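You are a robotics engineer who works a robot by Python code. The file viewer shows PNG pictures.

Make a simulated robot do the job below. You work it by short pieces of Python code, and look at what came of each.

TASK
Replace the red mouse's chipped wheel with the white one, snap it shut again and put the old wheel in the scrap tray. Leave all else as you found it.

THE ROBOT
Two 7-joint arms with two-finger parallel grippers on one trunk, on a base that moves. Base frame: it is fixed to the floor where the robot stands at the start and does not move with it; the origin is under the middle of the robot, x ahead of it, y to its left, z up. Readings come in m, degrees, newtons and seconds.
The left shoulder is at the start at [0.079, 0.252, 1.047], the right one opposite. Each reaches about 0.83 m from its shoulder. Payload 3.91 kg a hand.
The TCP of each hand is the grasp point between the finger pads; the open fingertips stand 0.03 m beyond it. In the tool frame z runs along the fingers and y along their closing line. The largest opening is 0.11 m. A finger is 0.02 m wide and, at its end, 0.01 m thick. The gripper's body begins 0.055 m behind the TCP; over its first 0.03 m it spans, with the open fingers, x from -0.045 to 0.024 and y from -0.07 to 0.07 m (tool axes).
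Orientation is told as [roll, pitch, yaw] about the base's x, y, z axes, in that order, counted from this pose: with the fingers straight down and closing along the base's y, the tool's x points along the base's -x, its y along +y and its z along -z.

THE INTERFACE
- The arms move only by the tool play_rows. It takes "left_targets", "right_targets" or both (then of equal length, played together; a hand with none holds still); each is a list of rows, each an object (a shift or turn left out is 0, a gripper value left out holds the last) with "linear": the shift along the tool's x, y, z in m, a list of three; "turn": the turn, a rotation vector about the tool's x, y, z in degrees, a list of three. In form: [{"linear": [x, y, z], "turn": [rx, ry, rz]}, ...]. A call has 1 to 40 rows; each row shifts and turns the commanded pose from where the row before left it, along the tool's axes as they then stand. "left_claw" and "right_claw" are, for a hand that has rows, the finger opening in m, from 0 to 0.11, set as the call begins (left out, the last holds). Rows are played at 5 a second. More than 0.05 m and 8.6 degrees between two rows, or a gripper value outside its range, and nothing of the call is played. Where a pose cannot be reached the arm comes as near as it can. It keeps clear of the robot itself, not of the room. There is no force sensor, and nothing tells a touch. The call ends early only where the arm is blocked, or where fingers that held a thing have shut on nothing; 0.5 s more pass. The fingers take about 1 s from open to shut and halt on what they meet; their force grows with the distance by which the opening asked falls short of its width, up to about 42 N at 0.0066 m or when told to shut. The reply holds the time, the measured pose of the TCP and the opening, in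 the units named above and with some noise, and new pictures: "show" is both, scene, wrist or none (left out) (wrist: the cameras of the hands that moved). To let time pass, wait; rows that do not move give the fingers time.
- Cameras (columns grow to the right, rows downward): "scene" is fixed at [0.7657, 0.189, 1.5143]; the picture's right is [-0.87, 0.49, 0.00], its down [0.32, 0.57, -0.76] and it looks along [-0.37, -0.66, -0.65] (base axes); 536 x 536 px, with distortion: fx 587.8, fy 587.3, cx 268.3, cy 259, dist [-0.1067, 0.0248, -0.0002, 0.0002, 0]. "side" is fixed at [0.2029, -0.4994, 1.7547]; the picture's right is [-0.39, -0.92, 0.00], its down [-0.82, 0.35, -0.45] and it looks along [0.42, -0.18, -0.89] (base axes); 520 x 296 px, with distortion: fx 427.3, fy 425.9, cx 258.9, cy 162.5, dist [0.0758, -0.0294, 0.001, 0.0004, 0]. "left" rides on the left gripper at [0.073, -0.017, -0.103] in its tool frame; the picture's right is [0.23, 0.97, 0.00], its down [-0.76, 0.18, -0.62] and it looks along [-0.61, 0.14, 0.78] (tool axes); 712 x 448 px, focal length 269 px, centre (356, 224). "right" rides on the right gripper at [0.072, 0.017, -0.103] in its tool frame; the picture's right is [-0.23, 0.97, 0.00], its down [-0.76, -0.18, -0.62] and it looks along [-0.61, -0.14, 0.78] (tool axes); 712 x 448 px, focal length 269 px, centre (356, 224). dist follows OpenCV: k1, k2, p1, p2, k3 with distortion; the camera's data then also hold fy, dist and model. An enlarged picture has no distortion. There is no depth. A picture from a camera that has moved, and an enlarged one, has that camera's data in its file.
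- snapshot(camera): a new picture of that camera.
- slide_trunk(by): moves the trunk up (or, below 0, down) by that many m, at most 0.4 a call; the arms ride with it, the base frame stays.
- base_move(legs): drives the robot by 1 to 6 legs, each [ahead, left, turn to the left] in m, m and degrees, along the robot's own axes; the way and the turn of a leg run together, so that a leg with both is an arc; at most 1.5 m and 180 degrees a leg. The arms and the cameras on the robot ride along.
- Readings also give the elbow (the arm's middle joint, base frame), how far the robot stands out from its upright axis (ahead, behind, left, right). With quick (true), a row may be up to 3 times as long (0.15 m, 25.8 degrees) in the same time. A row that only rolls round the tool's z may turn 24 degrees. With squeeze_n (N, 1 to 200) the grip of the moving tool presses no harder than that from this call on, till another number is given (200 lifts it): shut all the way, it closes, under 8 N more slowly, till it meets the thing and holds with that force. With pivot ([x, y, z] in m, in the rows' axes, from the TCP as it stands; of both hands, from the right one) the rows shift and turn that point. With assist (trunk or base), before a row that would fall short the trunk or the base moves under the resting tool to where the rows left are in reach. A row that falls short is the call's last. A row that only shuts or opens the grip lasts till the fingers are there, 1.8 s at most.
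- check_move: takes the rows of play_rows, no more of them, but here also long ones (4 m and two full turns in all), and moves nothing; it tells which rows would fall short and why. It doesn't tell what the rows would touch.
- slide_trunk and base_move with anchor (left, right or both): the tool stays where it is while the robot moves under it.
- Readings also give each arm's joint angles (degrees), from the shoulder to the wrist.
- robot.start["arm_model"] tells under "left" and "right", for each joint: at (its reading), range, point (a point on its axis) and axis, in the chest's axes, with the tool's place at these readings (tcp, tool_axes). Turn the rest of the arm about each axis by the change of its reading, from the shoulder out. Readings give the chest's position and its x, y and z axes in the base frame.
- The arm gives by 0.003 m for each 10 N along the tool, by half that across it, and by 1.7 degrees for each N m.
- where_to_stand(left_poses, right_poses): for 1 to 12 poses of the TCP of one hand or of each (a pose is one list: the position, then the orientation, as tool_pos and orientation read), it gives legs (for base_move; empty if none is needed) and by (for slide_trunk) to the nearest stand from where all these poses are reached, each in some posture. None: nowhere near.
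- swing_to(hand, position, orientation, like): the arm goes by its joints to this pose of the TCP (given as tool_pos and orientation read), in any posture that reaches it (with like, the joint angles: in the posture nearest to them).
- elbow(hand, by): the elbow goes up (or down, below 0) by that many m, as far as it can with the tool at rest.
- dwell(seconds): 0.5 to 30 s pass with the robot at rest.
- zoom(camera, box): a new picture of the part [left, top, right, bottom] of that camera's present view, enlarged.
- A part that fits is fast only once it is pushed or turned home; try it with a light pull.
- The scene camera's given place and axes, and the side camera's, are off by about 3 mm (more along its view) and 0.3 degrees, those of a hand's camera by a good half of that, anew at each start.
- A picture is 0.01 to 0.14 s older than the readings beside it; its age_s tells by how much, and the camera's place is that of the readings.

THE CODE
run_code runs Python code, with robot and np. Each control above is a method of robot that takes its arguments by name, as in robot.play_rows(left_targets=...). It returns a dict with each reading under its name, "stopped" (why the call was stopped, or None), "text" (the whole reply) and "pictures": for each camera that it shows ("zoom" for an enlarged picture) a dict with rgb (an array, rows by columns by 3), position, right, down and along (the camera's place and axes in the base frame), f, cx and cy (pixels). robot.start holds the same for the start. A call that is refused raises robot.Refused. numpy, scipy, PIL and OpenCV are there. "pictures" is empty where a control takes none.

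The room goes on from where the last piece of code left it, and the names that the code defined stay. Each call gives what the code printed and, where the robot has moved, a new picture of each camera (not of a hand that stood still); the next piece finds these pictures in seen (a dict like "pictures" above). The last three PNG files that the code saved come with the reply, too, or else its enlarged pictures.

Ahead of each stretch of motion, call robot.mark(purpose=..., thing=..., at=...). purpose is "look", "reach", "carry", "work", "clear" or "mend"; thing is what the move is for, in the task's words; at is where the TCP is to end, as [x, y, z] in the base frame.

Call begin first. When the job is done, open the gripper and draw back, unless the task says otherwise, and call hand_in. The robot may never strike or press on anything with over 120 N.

Request:
begin()

```text
The code runs in /workdir/runs/start0.
t: 0.0
left_tool_pos: [0.432, -0.0176, 1.0239]
left_orientation: [-0.1, 0.1, 0.0]
left_gripper_width: 0.1101
left_joint angles: [126.5, 6.0, -64.6, 95.8, -83.5, 115.2, -88.0]
left_elbow: [0.4134, 0.2615, 1.0829]
right_tool_pos: [0.3393, -0.4931, 0.9783]
right_orientation: [-0.1, 0.0, 0.1]
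right_gripper_width: 0.1103
right_joint angles: [-12.5, 83.1, 72.1, 119.6, 99.2, -115.2, 25.7]
right_elbow: [0.0775, -0.585, 1.0312]
trunk travel left (down, up): [-0.309, 0.205]
robot x, y, heading: [0.002, 0.002, -0.2]
stands out: [0.491, 0.314, 0.323, 0.65]
chest position: [0.0619, 0.0005, 1.0584]
chest axes: [[0.8376, 0.0, -0.5463], [0.0, 1.0, 0.0], [0.5463, 0.0, 0.8376]]
at 0 s; pictures: scene, right, left, side
```

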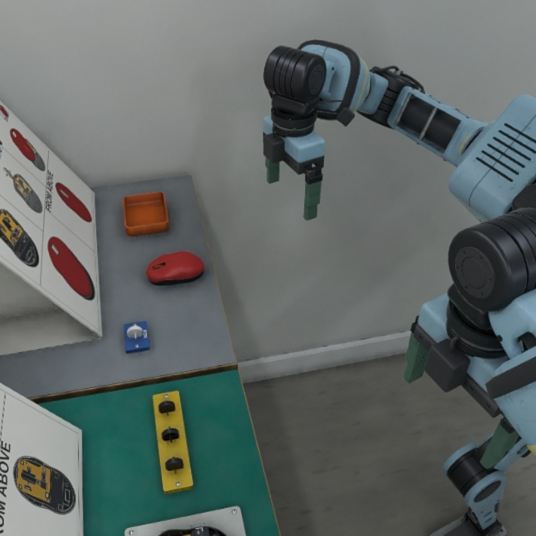

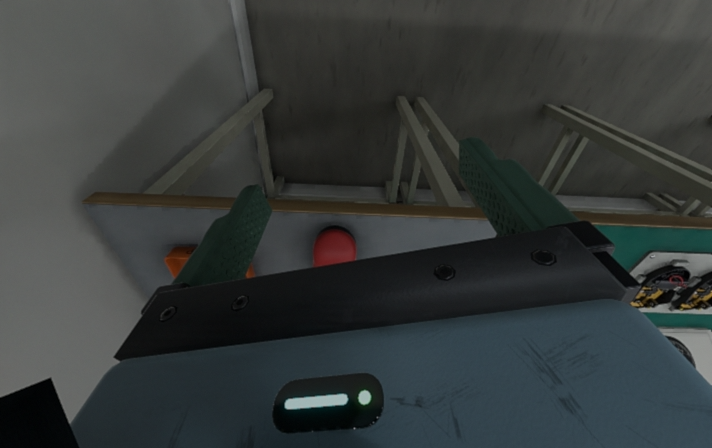

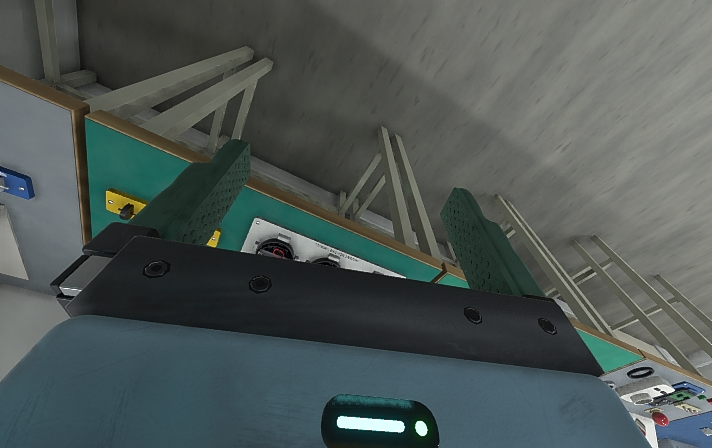

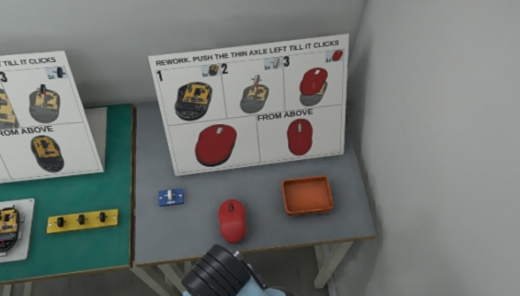

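```python
from PIL import Image
import cv2, json
def save(p,name):
    Image.fromarray(p['rgb']).save(name)
def zoom(cam,box,name=None):
    r=robot.zoom(camera=cam,box=box)
    p=r['pictures']['zoom']
    if name: save(p,name)
    return p
print(robot.start.keys())
print({k:v for k,v in robot.start['pictures']['side'].items() if k!='rgb'})
print(robot.start['arm_model'])
z1=zoom('side',[145,25,365,185],'a.png')
z2=zoom('side',[150,165,270,255],'b.png')
z3=zoom('scene',[110,230,240,360],'c.png')
print(z1['rgb'].shape,{k:v for k,v in z1.items() if k!='rgb'})
```

```text
dict_keys(['stopped', 'text', 't', 'left_tool_pos', 'left_orientation', 'left_gripper_width', 'left_joint angles', 'left_elbow', 'right_tool_pos', 'right_orientation', 'right_gripper_width', 'right_joint angles', 'right_elbow', 'trunk travel left (down, up)', 'robot x, y, heading', 'stands out', 'chest position', 'chest axes', 'pictures', 'arm_model'])
{'position': array([ 0.2029, -0.4994,  1.7547]), 'right': array([-0.3931, -0.9195,  0.    ]), 'down': array([-0.8198,  0.3505, -0.4528]), 'along': array([ 0.4163, -0.178 , -0.8916]), 'f': 427.3, 'cx': 258.9, 'cy': 162.5, 'fy': 425.9, 'dist': array([ 0.0758, -0.0294,  0.001 ,  0.0004,  0.    ]), 'model': 'radial', 'age_s': 0.026}
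{'left': {'at': [126.52, 5.96, -64.63, 95.77, -83.51, 115.15, -87.98], 'range': [[-66.0, 170.0], [-23.0, 147.0], [-147.0, 147.0], [2.0, 144.0], [-164.0, 164.0], [-115.0, 115.0], [-172.0, 172.0]], 'point': [[0.02, 0.182, 0.0], [0.02, 0.252, 0.0], [0.0998, 0.2624, 0.0591], [0.2806, 0.2596, 0.209], [0.2785, 0.1711, 0.2611], [0.2244, -0.0179, 0.3319], [0.2544, -0.0179, 0.2858]], 'axis': [[0.0, -1.0, 0.0], [-0.5951, 0.0, 0.8037], [-0.7993, -0.1038, -0.5919], [0.5734, -0.4261, -0.6997], [0.2589, 0.9046, -0.3386], [0.8371, -0.0353, 0.546], [-0.5463, 0.0001, 0.8376]], 'slides': [False, False, False, False, False, False, False], 'tcp': [0.3282, -0.0179, 0.1727], 'tool_axes': [[-0.8376, -0.0001, -0.5463], [0.0, 1.0, -0.0001], [0.5463, -0.0001, -0.8376]]}, 'right': {'at': [-12.46, 83.15, 72.09, 119.63, 99.22, -115.16, 25.7], 'range': [[-66.0, 170.0], [-23.0, 147.0], [-147.0, 147.0], [2.0, 144.0], [-164.0, 164.0], [-115.0, 115.0], [-172.0, 172.0]], 'point': [[0.02, -0.182, 0.0], [0.02, -0.252, 0.0], [0.0174, -0.3511, -0.0116], [0.0266, -0.5858, -0.0131], [0.0777, -0.5749, 0.0754], [0.1719, -0.493, 0.2429], [0.202, -0.493, 0.1968]], 'axis': [[0.0, -1.0, 0.0], [-0.9765, 0.0, 0.2157], [-0.0257, -0.9929, -0.1165], [-0.8632, -0.0367, 0.5035], [0.451, 0.3921, 0.8018], [0.3622, -0.9014, 0.2371], [0.5466, -0.0006, -0.8374]], 'slides': [False, False, False, False, False, False, False], 'tcp': [0.2757, -0.4931, 0.0838], 'tool_axes': [[-0.8374, 0.0008, -0.5466], [0.001, 1.0, -0.0001], [0.5466, -0.0006, -0.8374]]}}
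(295, 520, 3) {'position': array([ 0.2029, -0.4994,  1.7547]), 'right': array([-0.3931, -0.9195,  0.    ]), 'down': array([-0.8198,  0.3505, -0.4528]), 'along': array([ 0.4163, -0.178 , -0.8916]), 'f': 790.4, 'cx': 267.0, 'cy': 253.4, 'age_s': 0.026}
at 0 s; pictures: a.png, b.png, c.png
```

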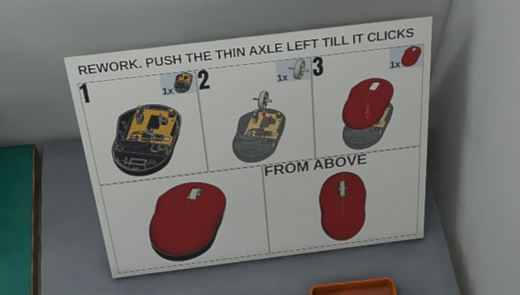

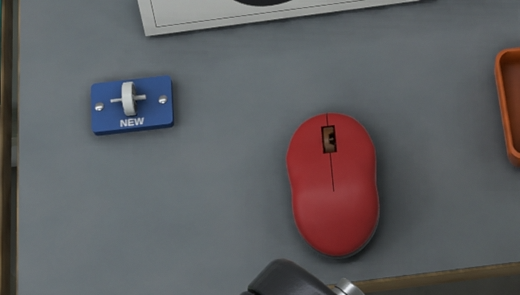

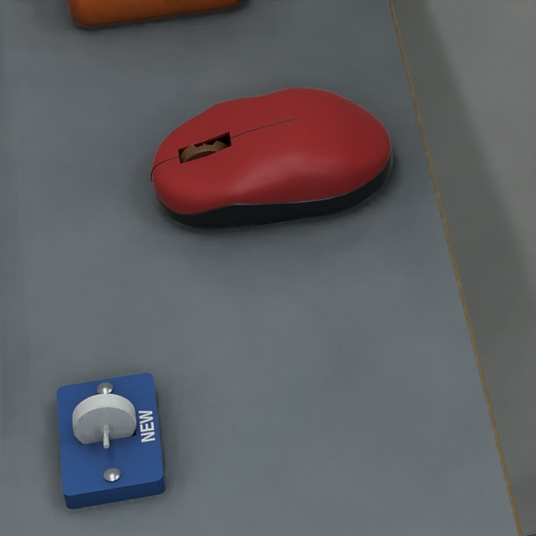

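```python
def zs(cam,box,name,s=2):
    p=zoom(cam,box)
    im=Image.fromarray(p['rgb']); im=im.resize((im.width*s,im.height*s),Image.LANCZOS); im.save(name)
    return p
z1=zs('side',[160,75,230,125],'a.png')
z2=zs('side',[220,55,295,120],'b.png')
z3=zs('side',[280,45,350,115],'c.png')
```

```text
at 0 s; pictures: a.png, b.png, c.png
```

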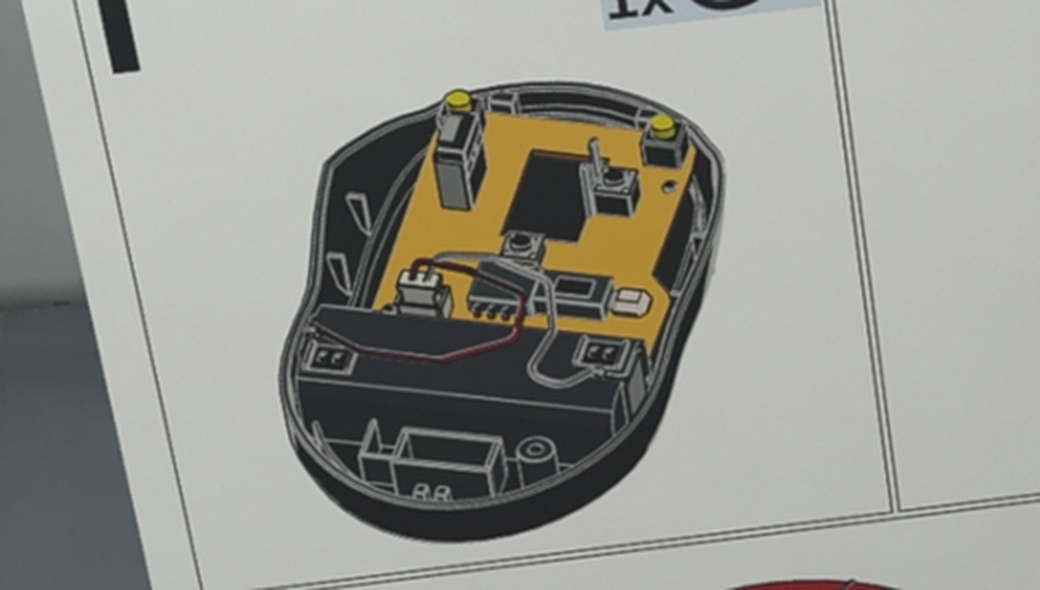

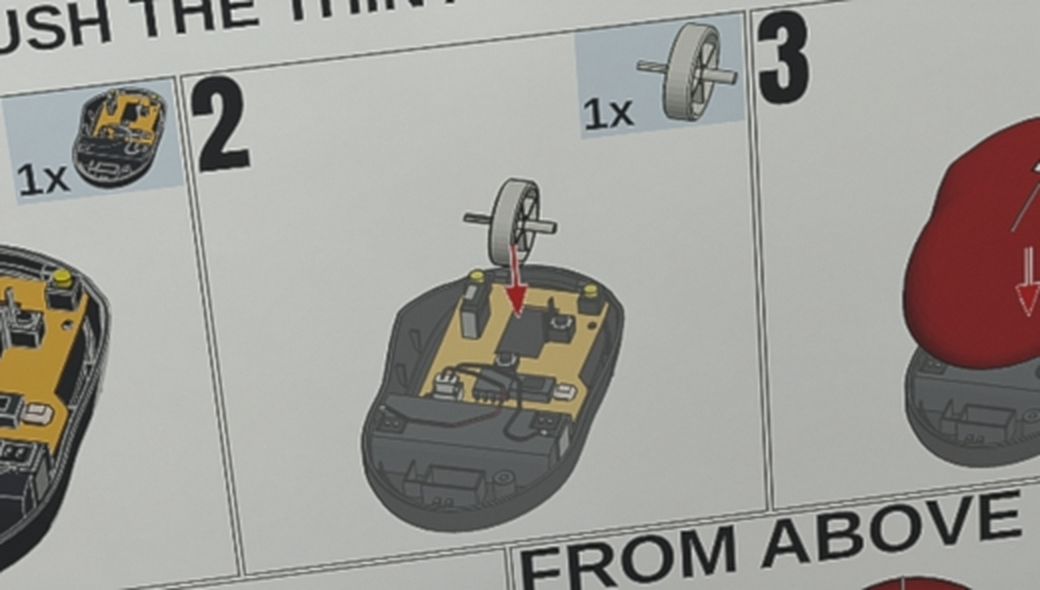

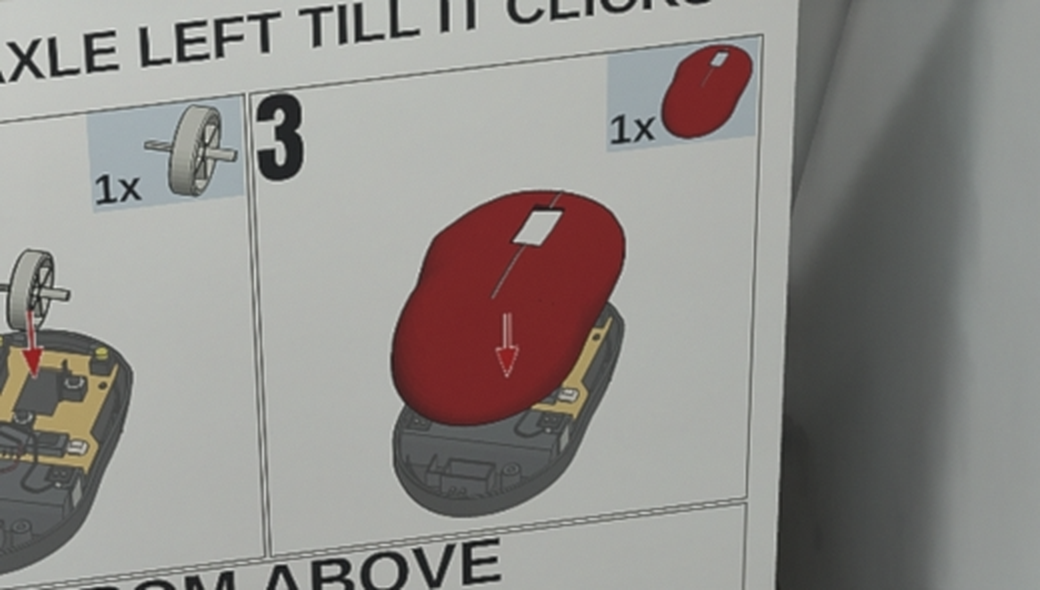

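```python
z1=zs('scene',[0,150,90,280],'a.png')
z2=zs('scene',[140,232,212,304],'b.png')
z3=zs('scene',[112,312,162,362],'c.png')
```

```text
at 0 s; pictures: a.png, b.png, c.png
```

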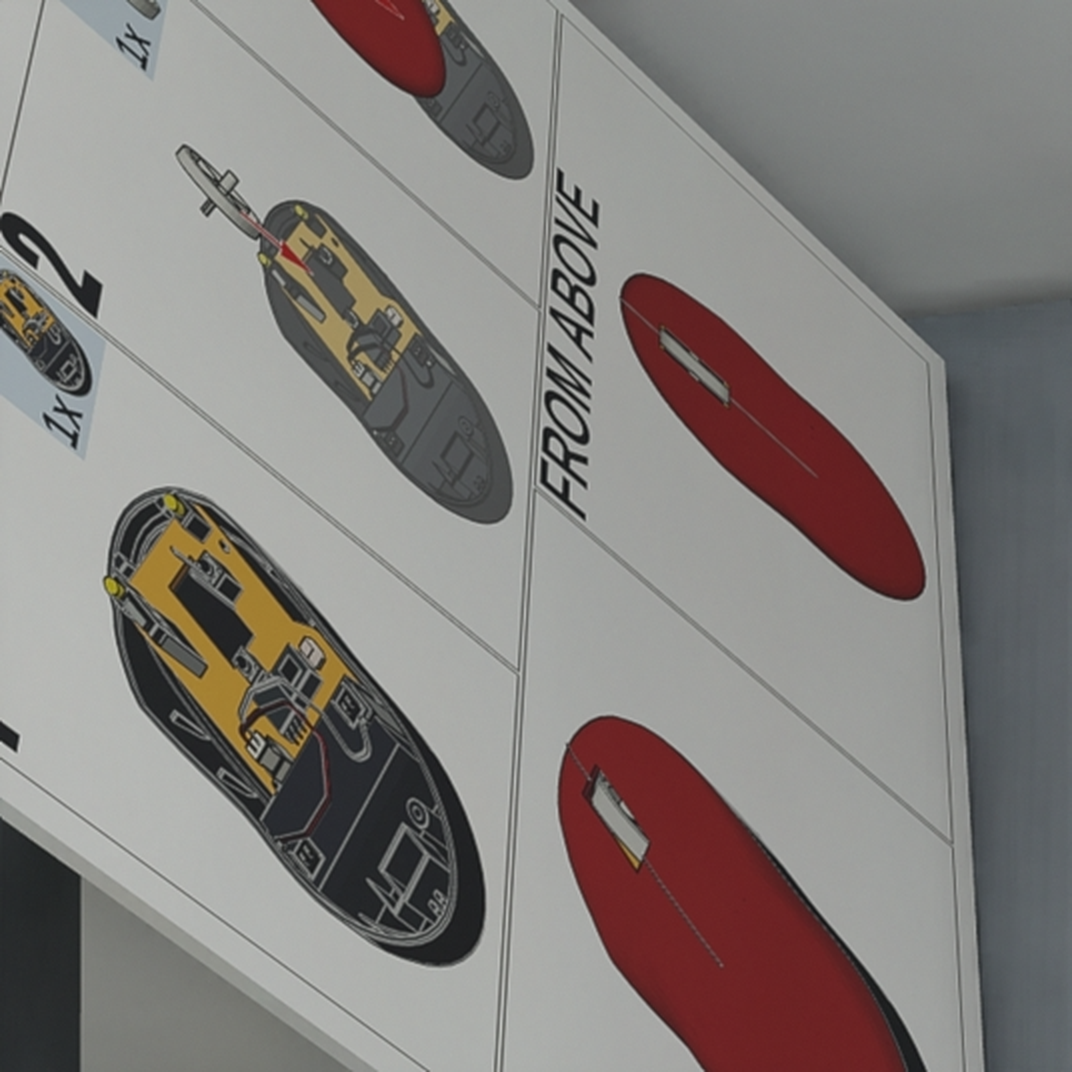

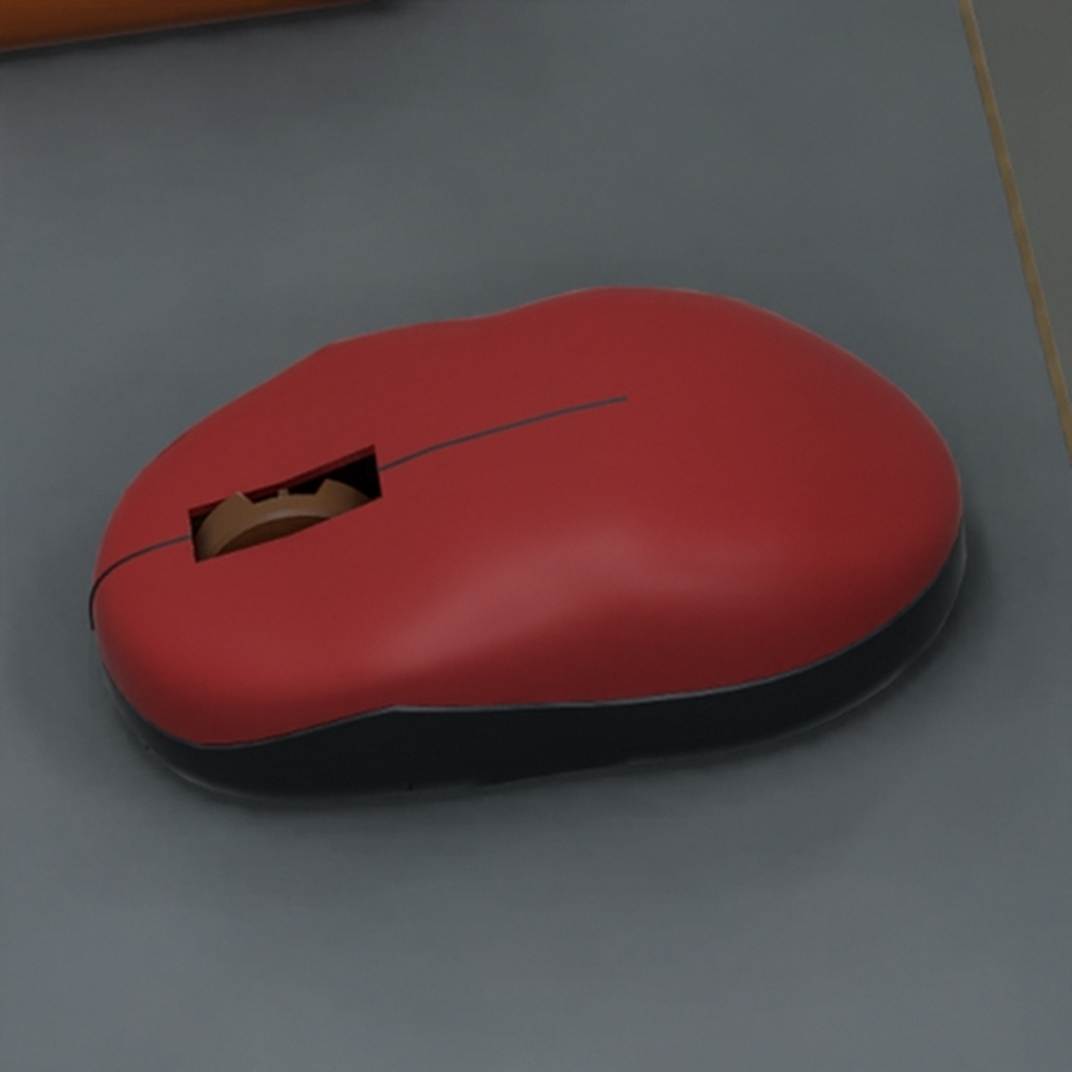

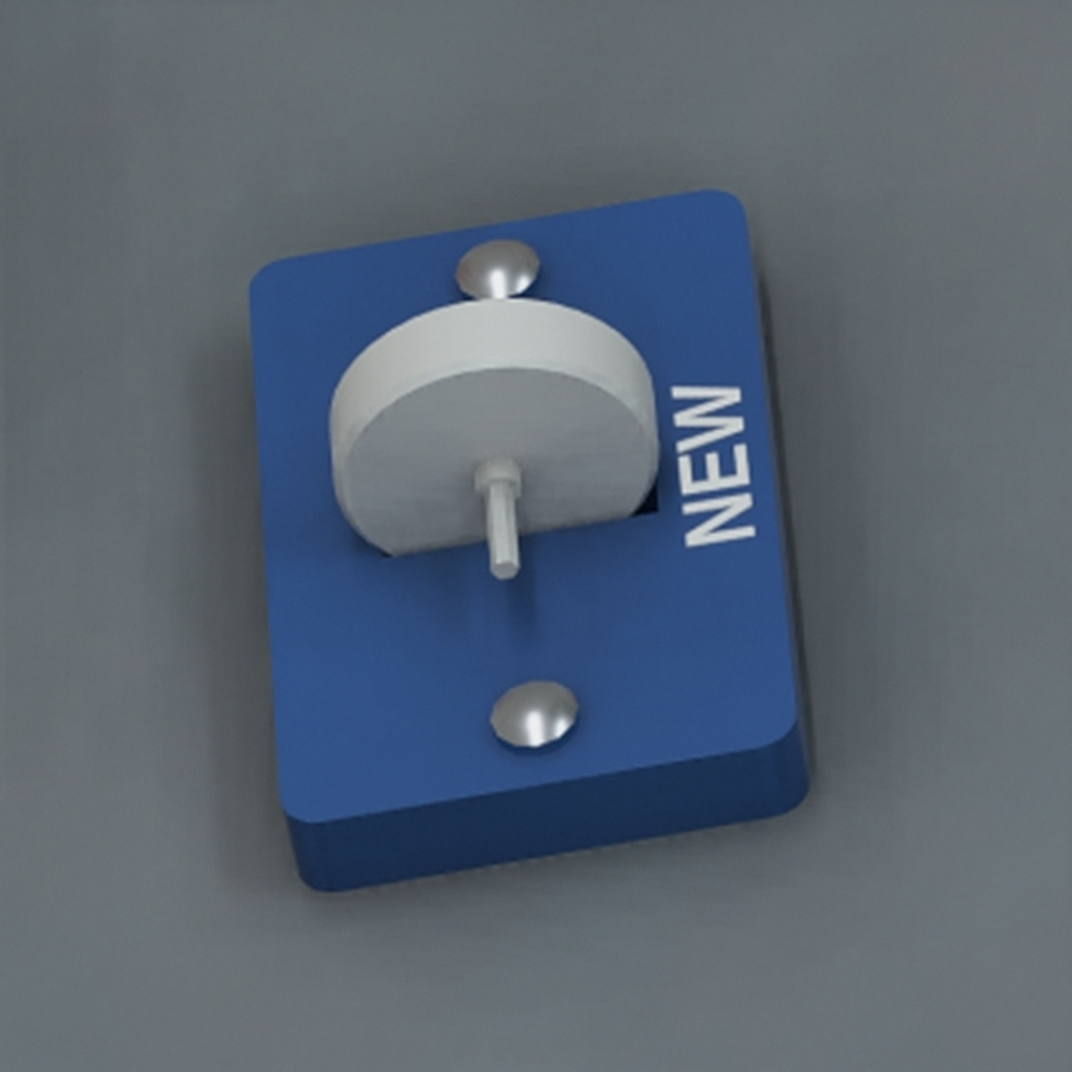

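```python
z1=zs('side',[0,40,120,190],'a.png')
z2=zs('side',[200,192,270,250],'b.png')
z3=zs('side',[150,180,195,215],'c.png')
for z in (z1,z2,z3): print({k:v for k,v in z.items() if k!='rgb'})
```

```text
{'position': array([ 0.2029, -0.4994,  1.7547]), 'right': array([-0.3931, -0.9195,  0.    ]), 'down': array([-0.8198,  0.3505, -0.4528]), 'along': array([ 0.4163, -0.178 , -0.8916]), 'f': 847.9, 'cx': 565.1, 'cy': 241.0, 'age_s': 0.026}
{'position': array([ 0.2029, -0.4994,  1.7547]), 'right': array([-0.3931, -0.9195,  0.    ]), 'down': array([-0.8198,  0.3505, -0.4528]), 'along': array([ 0.4163, -0.178 , -0.8916]), 'f': 2178.2, 'cx': 381.6, 'cy': -150.6, 'age_s': 0.026}
{'position': array([ 0.2029, -0.4994,  1.7547]), 'right': array([-0.3931, -0.9195,  0.    ]), 'down': array([-0.8198,  0.3505, -0.4528]), 'along': array([ 0.4163, -0.178 , -0.8916]), 'f': 3597.7, 'cx': 984.5, 'cy': -146.6, 'age_s': 0.026}
at 0 s; pictures: a.png, b.png, c.png
```

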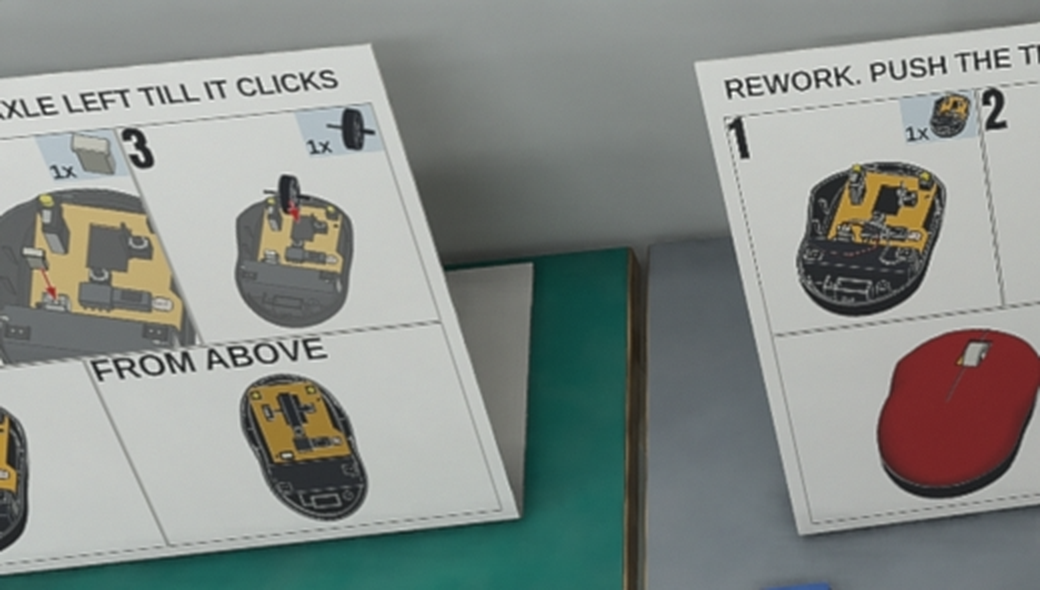

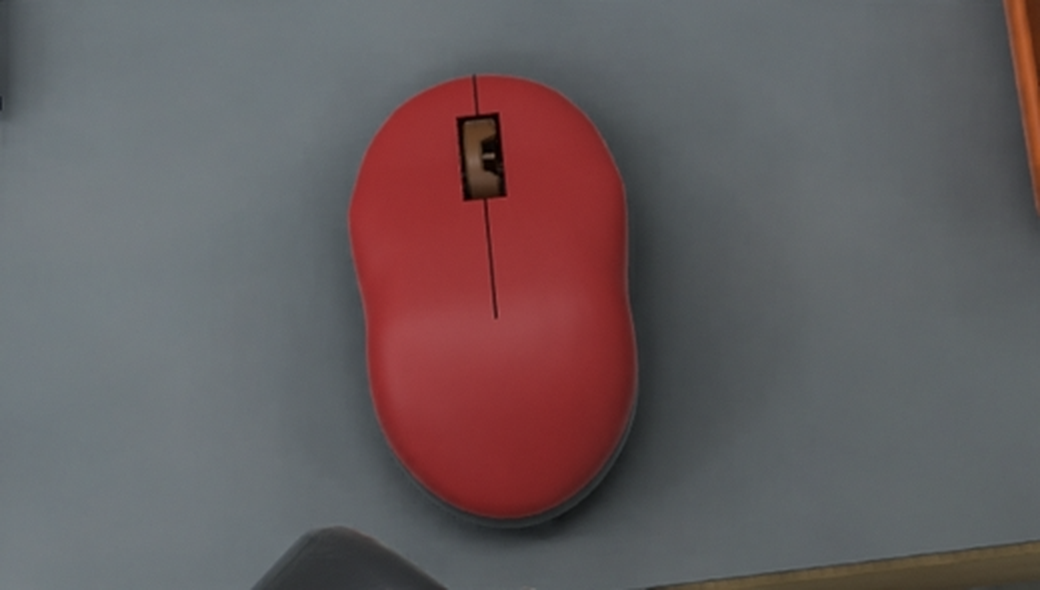

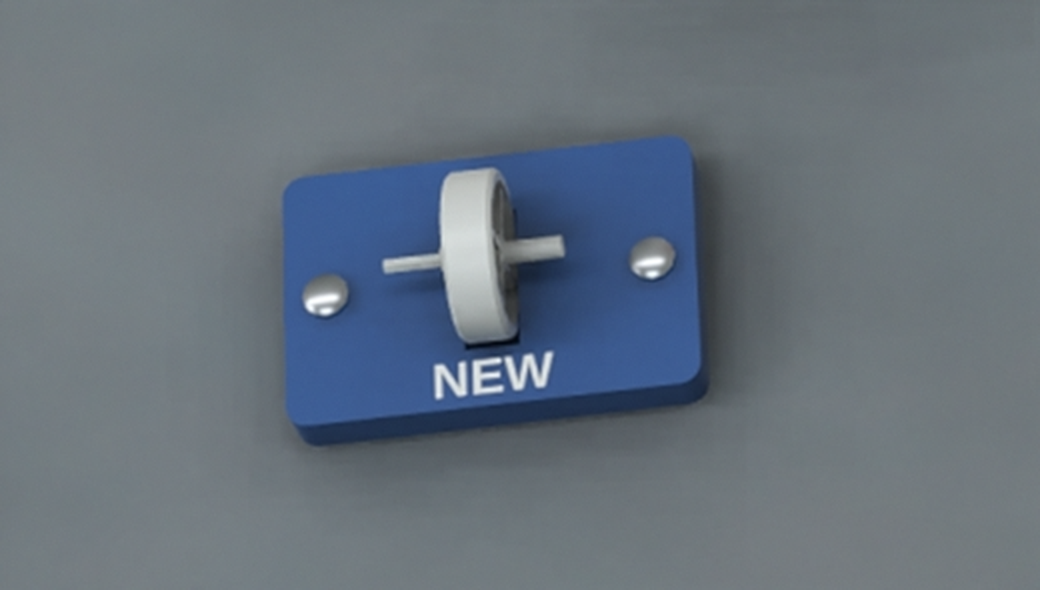

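```python
z1=zs('side',[0,190,60,270],'a.png')
z2=zs('scene',[140,470,260,536],'b.png')
z3=zs('right',[610,235,712,325],'c.png')
```

```text
at 0 s; pictures: a.png, b.png, c.png
```

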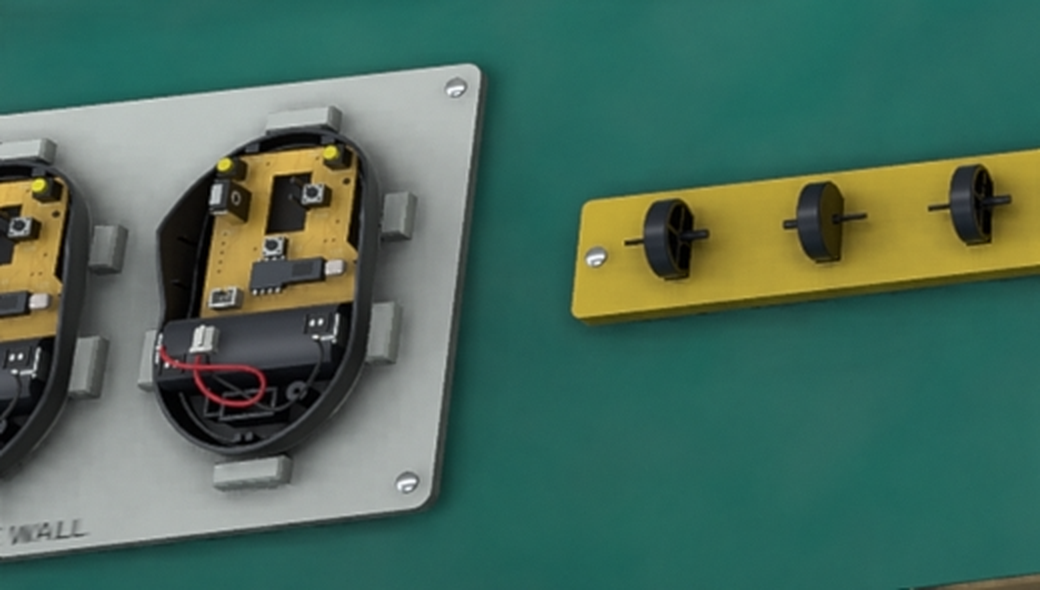

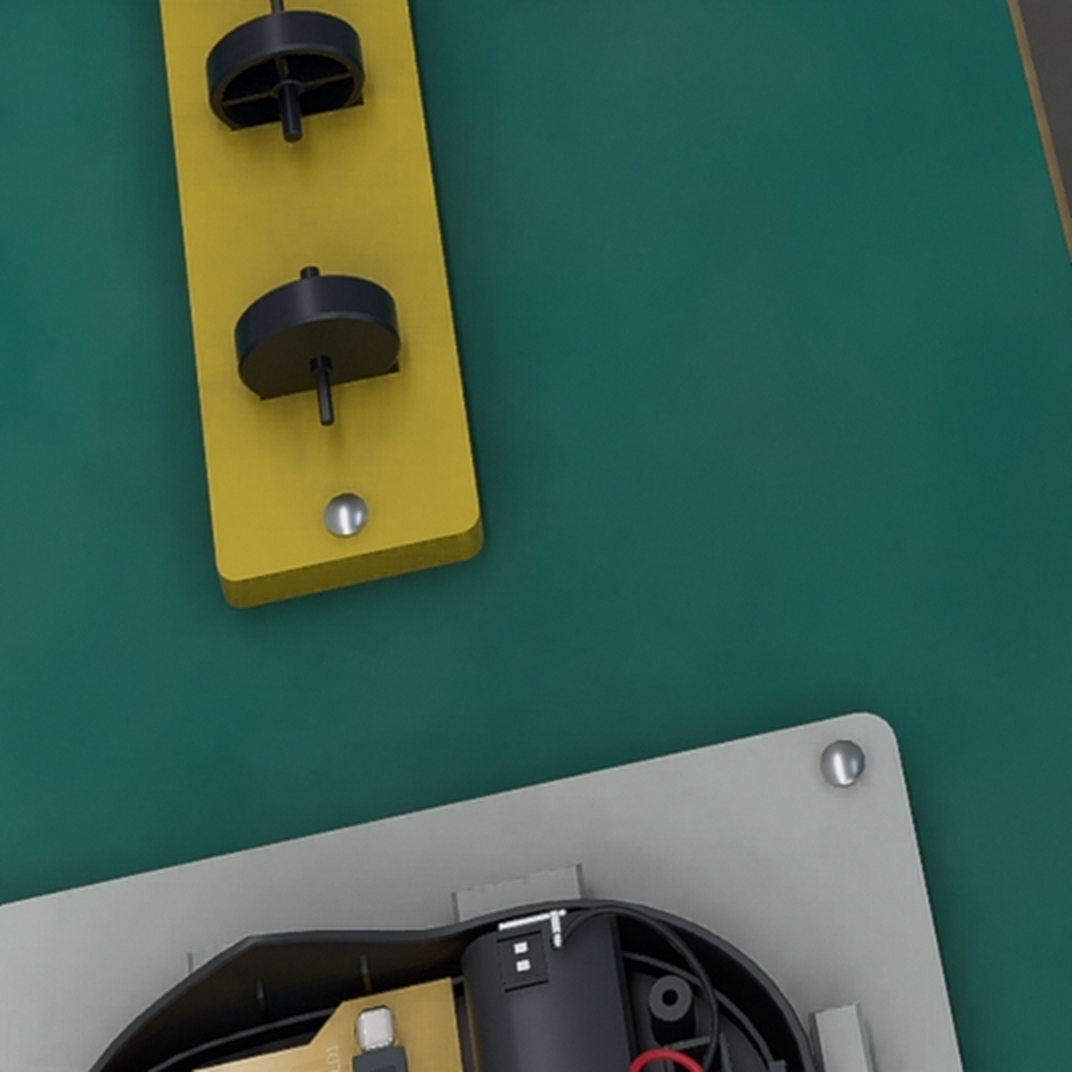

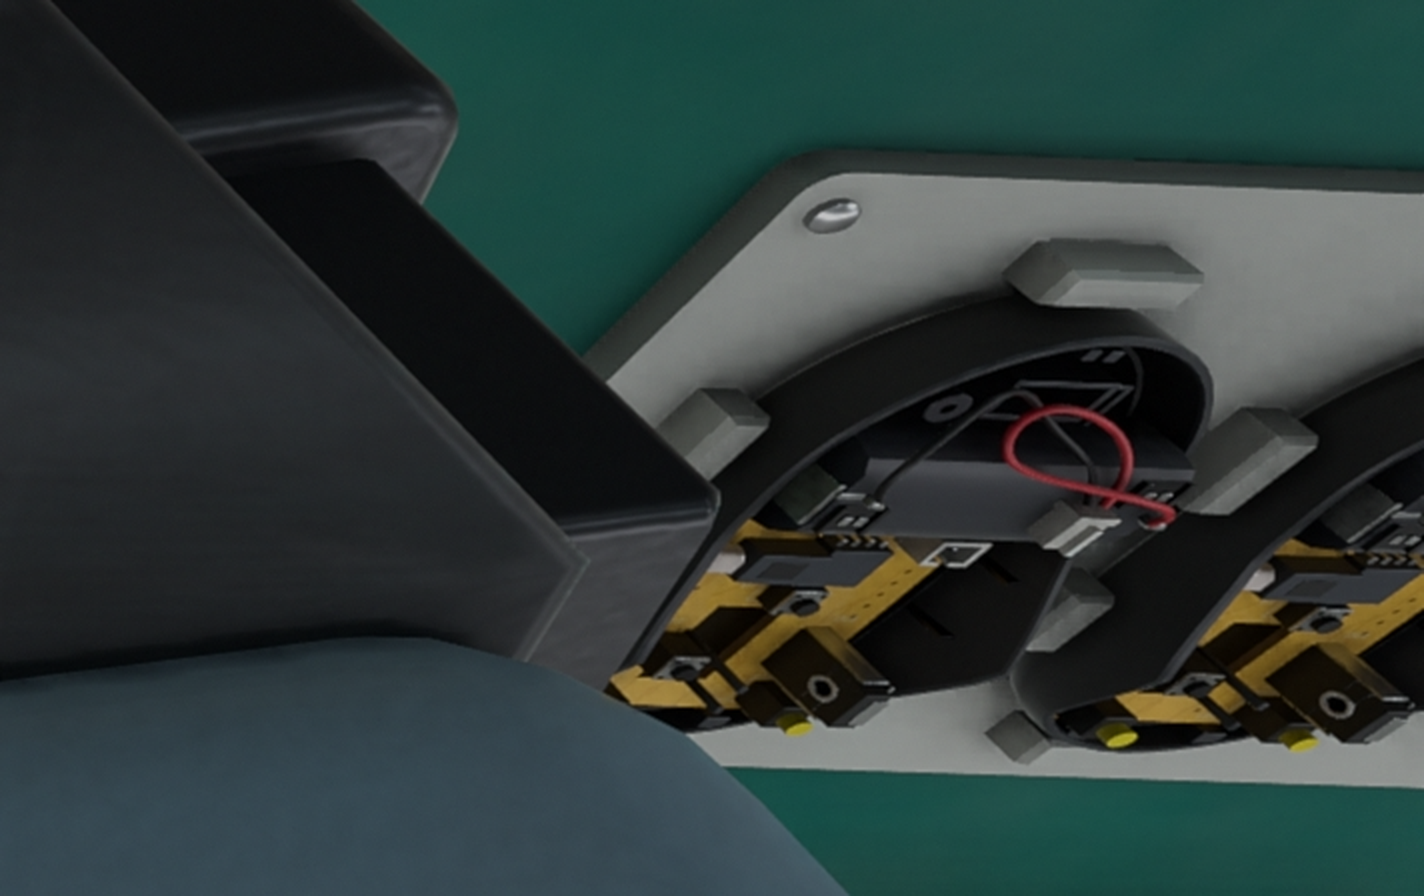

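```python
def ray(p,u,v):
    x=(u-p['cx'])/p['f']; y=(v-p['cy'])/p.get('fy',p['f'])
    if 'dist' in p and p['dist'] is not None:
        K=np.array([[p['f'],0,p['cx']],[0,p['fy'],p['cy']],[0,0,1]])
        x,y=cv2.undistortPoints(np.array([[[u,v]]],float),K,np.array(p['dist'],float))[0,0]
    d=np.array(p['right'])*x+np.array(p['down'])*y+np.array(p['along'])
    return np.array(p['position']),d/np.linalg.norm(d)
def tri(*obs):
    A=np.zeros((3,3));b=np.zeros(3);rs=[]
    for p,u,v in obs:
        o,d=ray(p,u,v);M=np.eye(3)-np.outer(d,d);A+=M;b+=M@o;rs.append((o,M))
    X=np.linalg.solve(A,b)
    return X,[round(float(np.linalg.norm(M@(X-o))*1000),2) for o,M in rs]
def onz(p,u,v,z):
    o,d=ray(p,u,v);return o+d*(z-o[2])/d[2]
def proj(p,X):
    X=np.asarray(X,float);d=X-np.array(p['position'])
    x=d@np.array(p['right']);y=d@np.array(p['down']);z=d@np.array(p['along'])
    x=x/z;y=y/z
    if 'dist' in p:
        k1,k2,p1,p2,k3=p['dist'];r2=x*x+y*y;s=1+k1*r2+k2*r2*r2+k3*r2**3
        x,y=x*s+2*p1*x*y+p2*(r2+2*x*x),y*s+p1*(r2+2*y*y)+2*p2*x*y
    return np.stack([p['cx']+p['f']*x,p['cy']+p.get('fy',p['f'])*y],-1)
np.set_printoptions(precision=4,suppress=True,linewidth=160)
z1=zs('side',[0,200,26,225],'a.png')
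z2=zs('left',[245,215,345,280],'b.png')
z3=zs('right',[295,215,375,275],'c.png')
for z in (z1,z2,z3): print({k:v for k,v in z.items() if k!='rgb'})
```

```text
{'position': array([ 0.2029, -0.4994,  1.7547]), 'right': array([-0.3931, -0.9195,  0.    ]), 'down': array([-0.8198,  0.3505, -0.4528]), 'along': array([ 0.4163, -0.178 , -0.8916]), 'f': 5108.4, 'cx': 3137.9, 'cy': -438.3, 'age_s': 0.026}
{'position': array([ 0.359 , -0.0343,  1.1278]), 'right': array([-0.2265,  0.974 , -0.0007]), 'down': array([0.7614, 0.1775, 0.6235]), 'along': array([ 0.6074,  0.1407, -0.7819]), 'f': 1854.9, 'cx': 776.4, 'cy': 62.0, 'age_s': 0.035}
{'position': array([ 0.2657, -0.4757,  1.0808]), 'right': array([0.2274, 0.9738, 0.0003]), 'down': array([ 0.7606, -0.1778,  0.6244]), 'along': array([ 0.6081, -0.1418, -0.7811]), 'f': 2009.5, 'cx': 512.8, 'cy': 67.2, 'age_s': 0.025}
at 0 s; pictures: a.png, b.png, c.png
```

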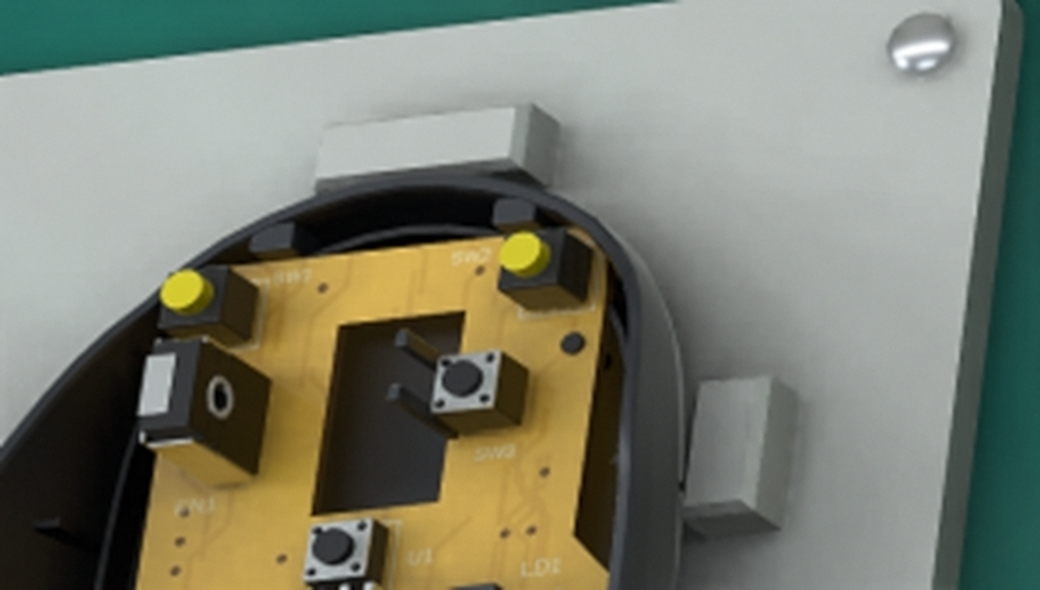

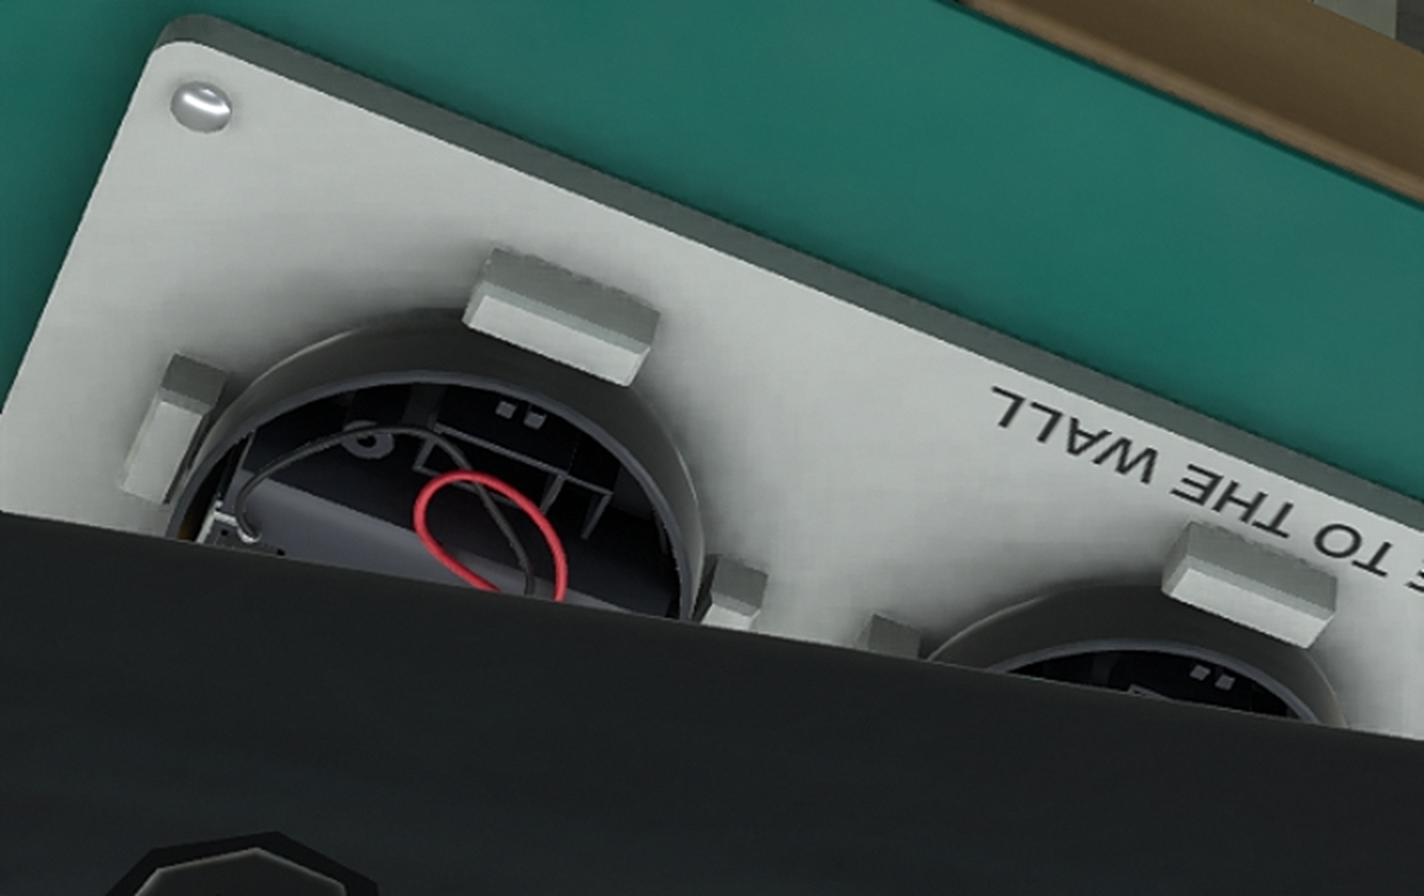

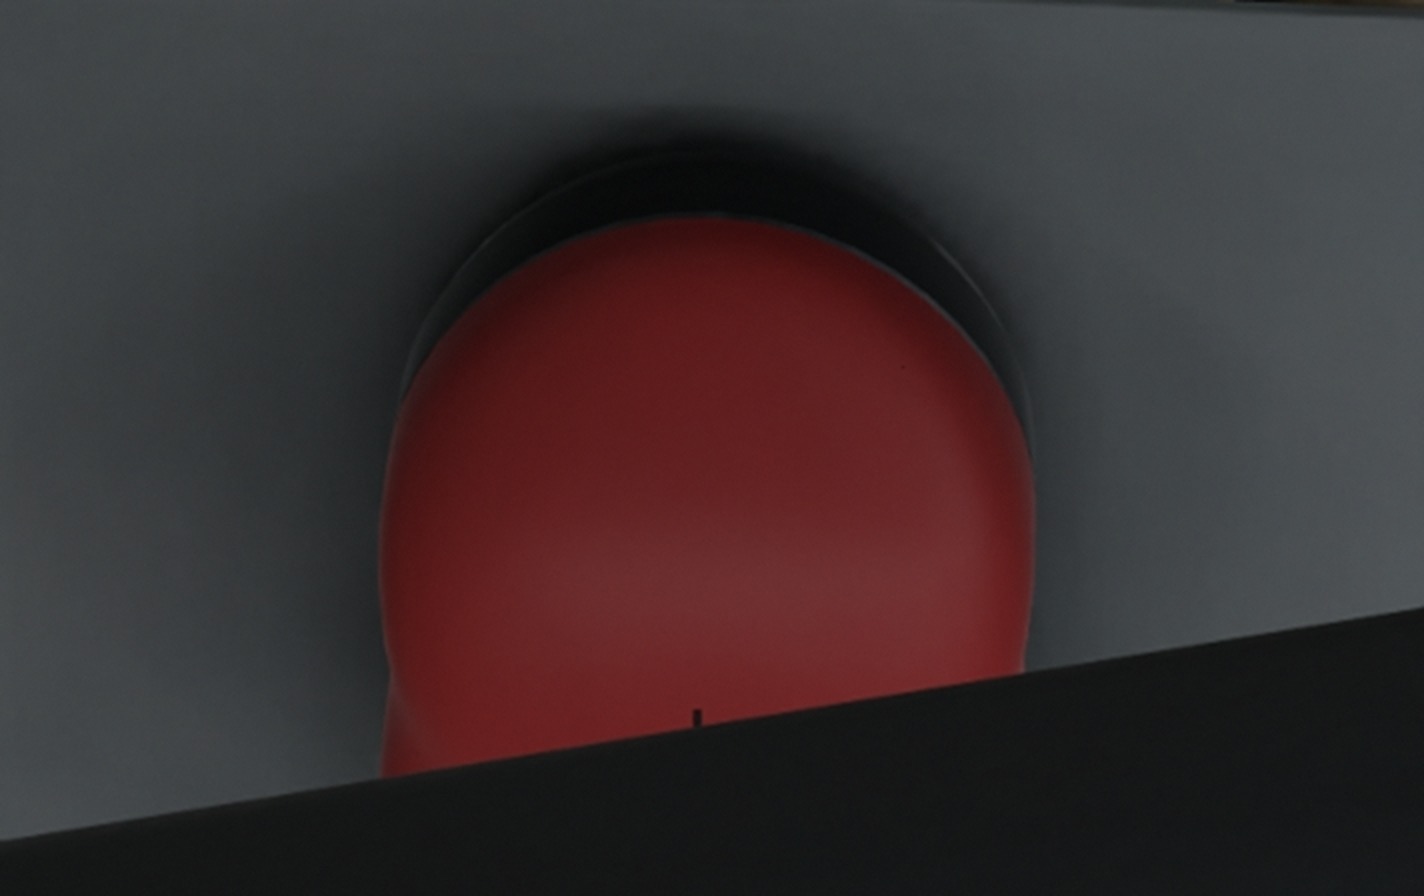

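```python
Rm=z3
Sm=zoom('scene',[140,232,212,304]); Sw=zoom('scene',[112,312,162,362])
Dm=zoom('side',[200,192,270,250]); Dw=zoom('side',[150,180,195,215])
def T2(*obs): return tri(*[(p,u/2,v/2) for p,u,v in obs])
pts={
'screwL':T2((Sw,535,713),(Dw,326,295)),
'screwR':T2((Sw,498,269),(Dw,653,257)),
'thin tip':T2((Sw,505,571),(Dw,384,266)),
'line end':T2((Sm,627,398),(Dm,497,318)),
'line end3':T2((Sm,627,398),(Dm,497,318),(Rm,697,710)),
'slot FL':T2((Sm,195,562),(Dm,457,117)),
'slot FR':T2((Sm,189,510),(Dm,498,113)),
'slot BL':T2((Sm,382,497),(Dm,464,201)),
'slot BR':T2((Sm,375,445),(Dm,507,196)),
'peakL':T2((Sm,394,708),(Dm,349,217)),
}
for k,v in pts.items(): print(k,v)
S0=robot.start['pictures']['scene'];D0=robot.start['pictures']['side']
z1=zs('scene',[110,165,200,245],'a.png')
z2=zs('side',[275,160,385,245],'b.png')
z3=zs('scene',[80,310,250,400],'c.png')
St,Dt,Sc=z1,z2,z3
```

```text
screwL (array([ 0.6514, -0.4387,  0.81  ]), [1.93, 1.93])
screwR (array([ 0.6388, -0.4831,  0.8099]), [1.94, 1.94])
thin tip (array([ 0.6496, -0.4479,  0.8158]), [1.91, 1.91])
line end (array([ 0.5165, -0.5699,  0.8346]), [2.14, 2.14])
line end3 (array([ 0.5165, -0.5677,  0.8341]), [3.64, 2.02, 3.76])
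slot FL (array([ 0.5688, -0.58  ,  0.8231]), [2.19, 2.19])
slot FR (array([ 0.5661, -0.589 ,  0.8231]), [2.28, 2.28])
slot BL (array([ 0.5469, -0.5736,  0.829 ]), [2.14, 2.14])
slot BR (array([ 0.5442, -0.5829,  0.829 ]), [2.09, 2.09])
peakL (array([ 0.5568, -0.5487,  0.8195]), [1.76, 1.76])
at 0 s; pictures: a.png, b.png, c.png
```

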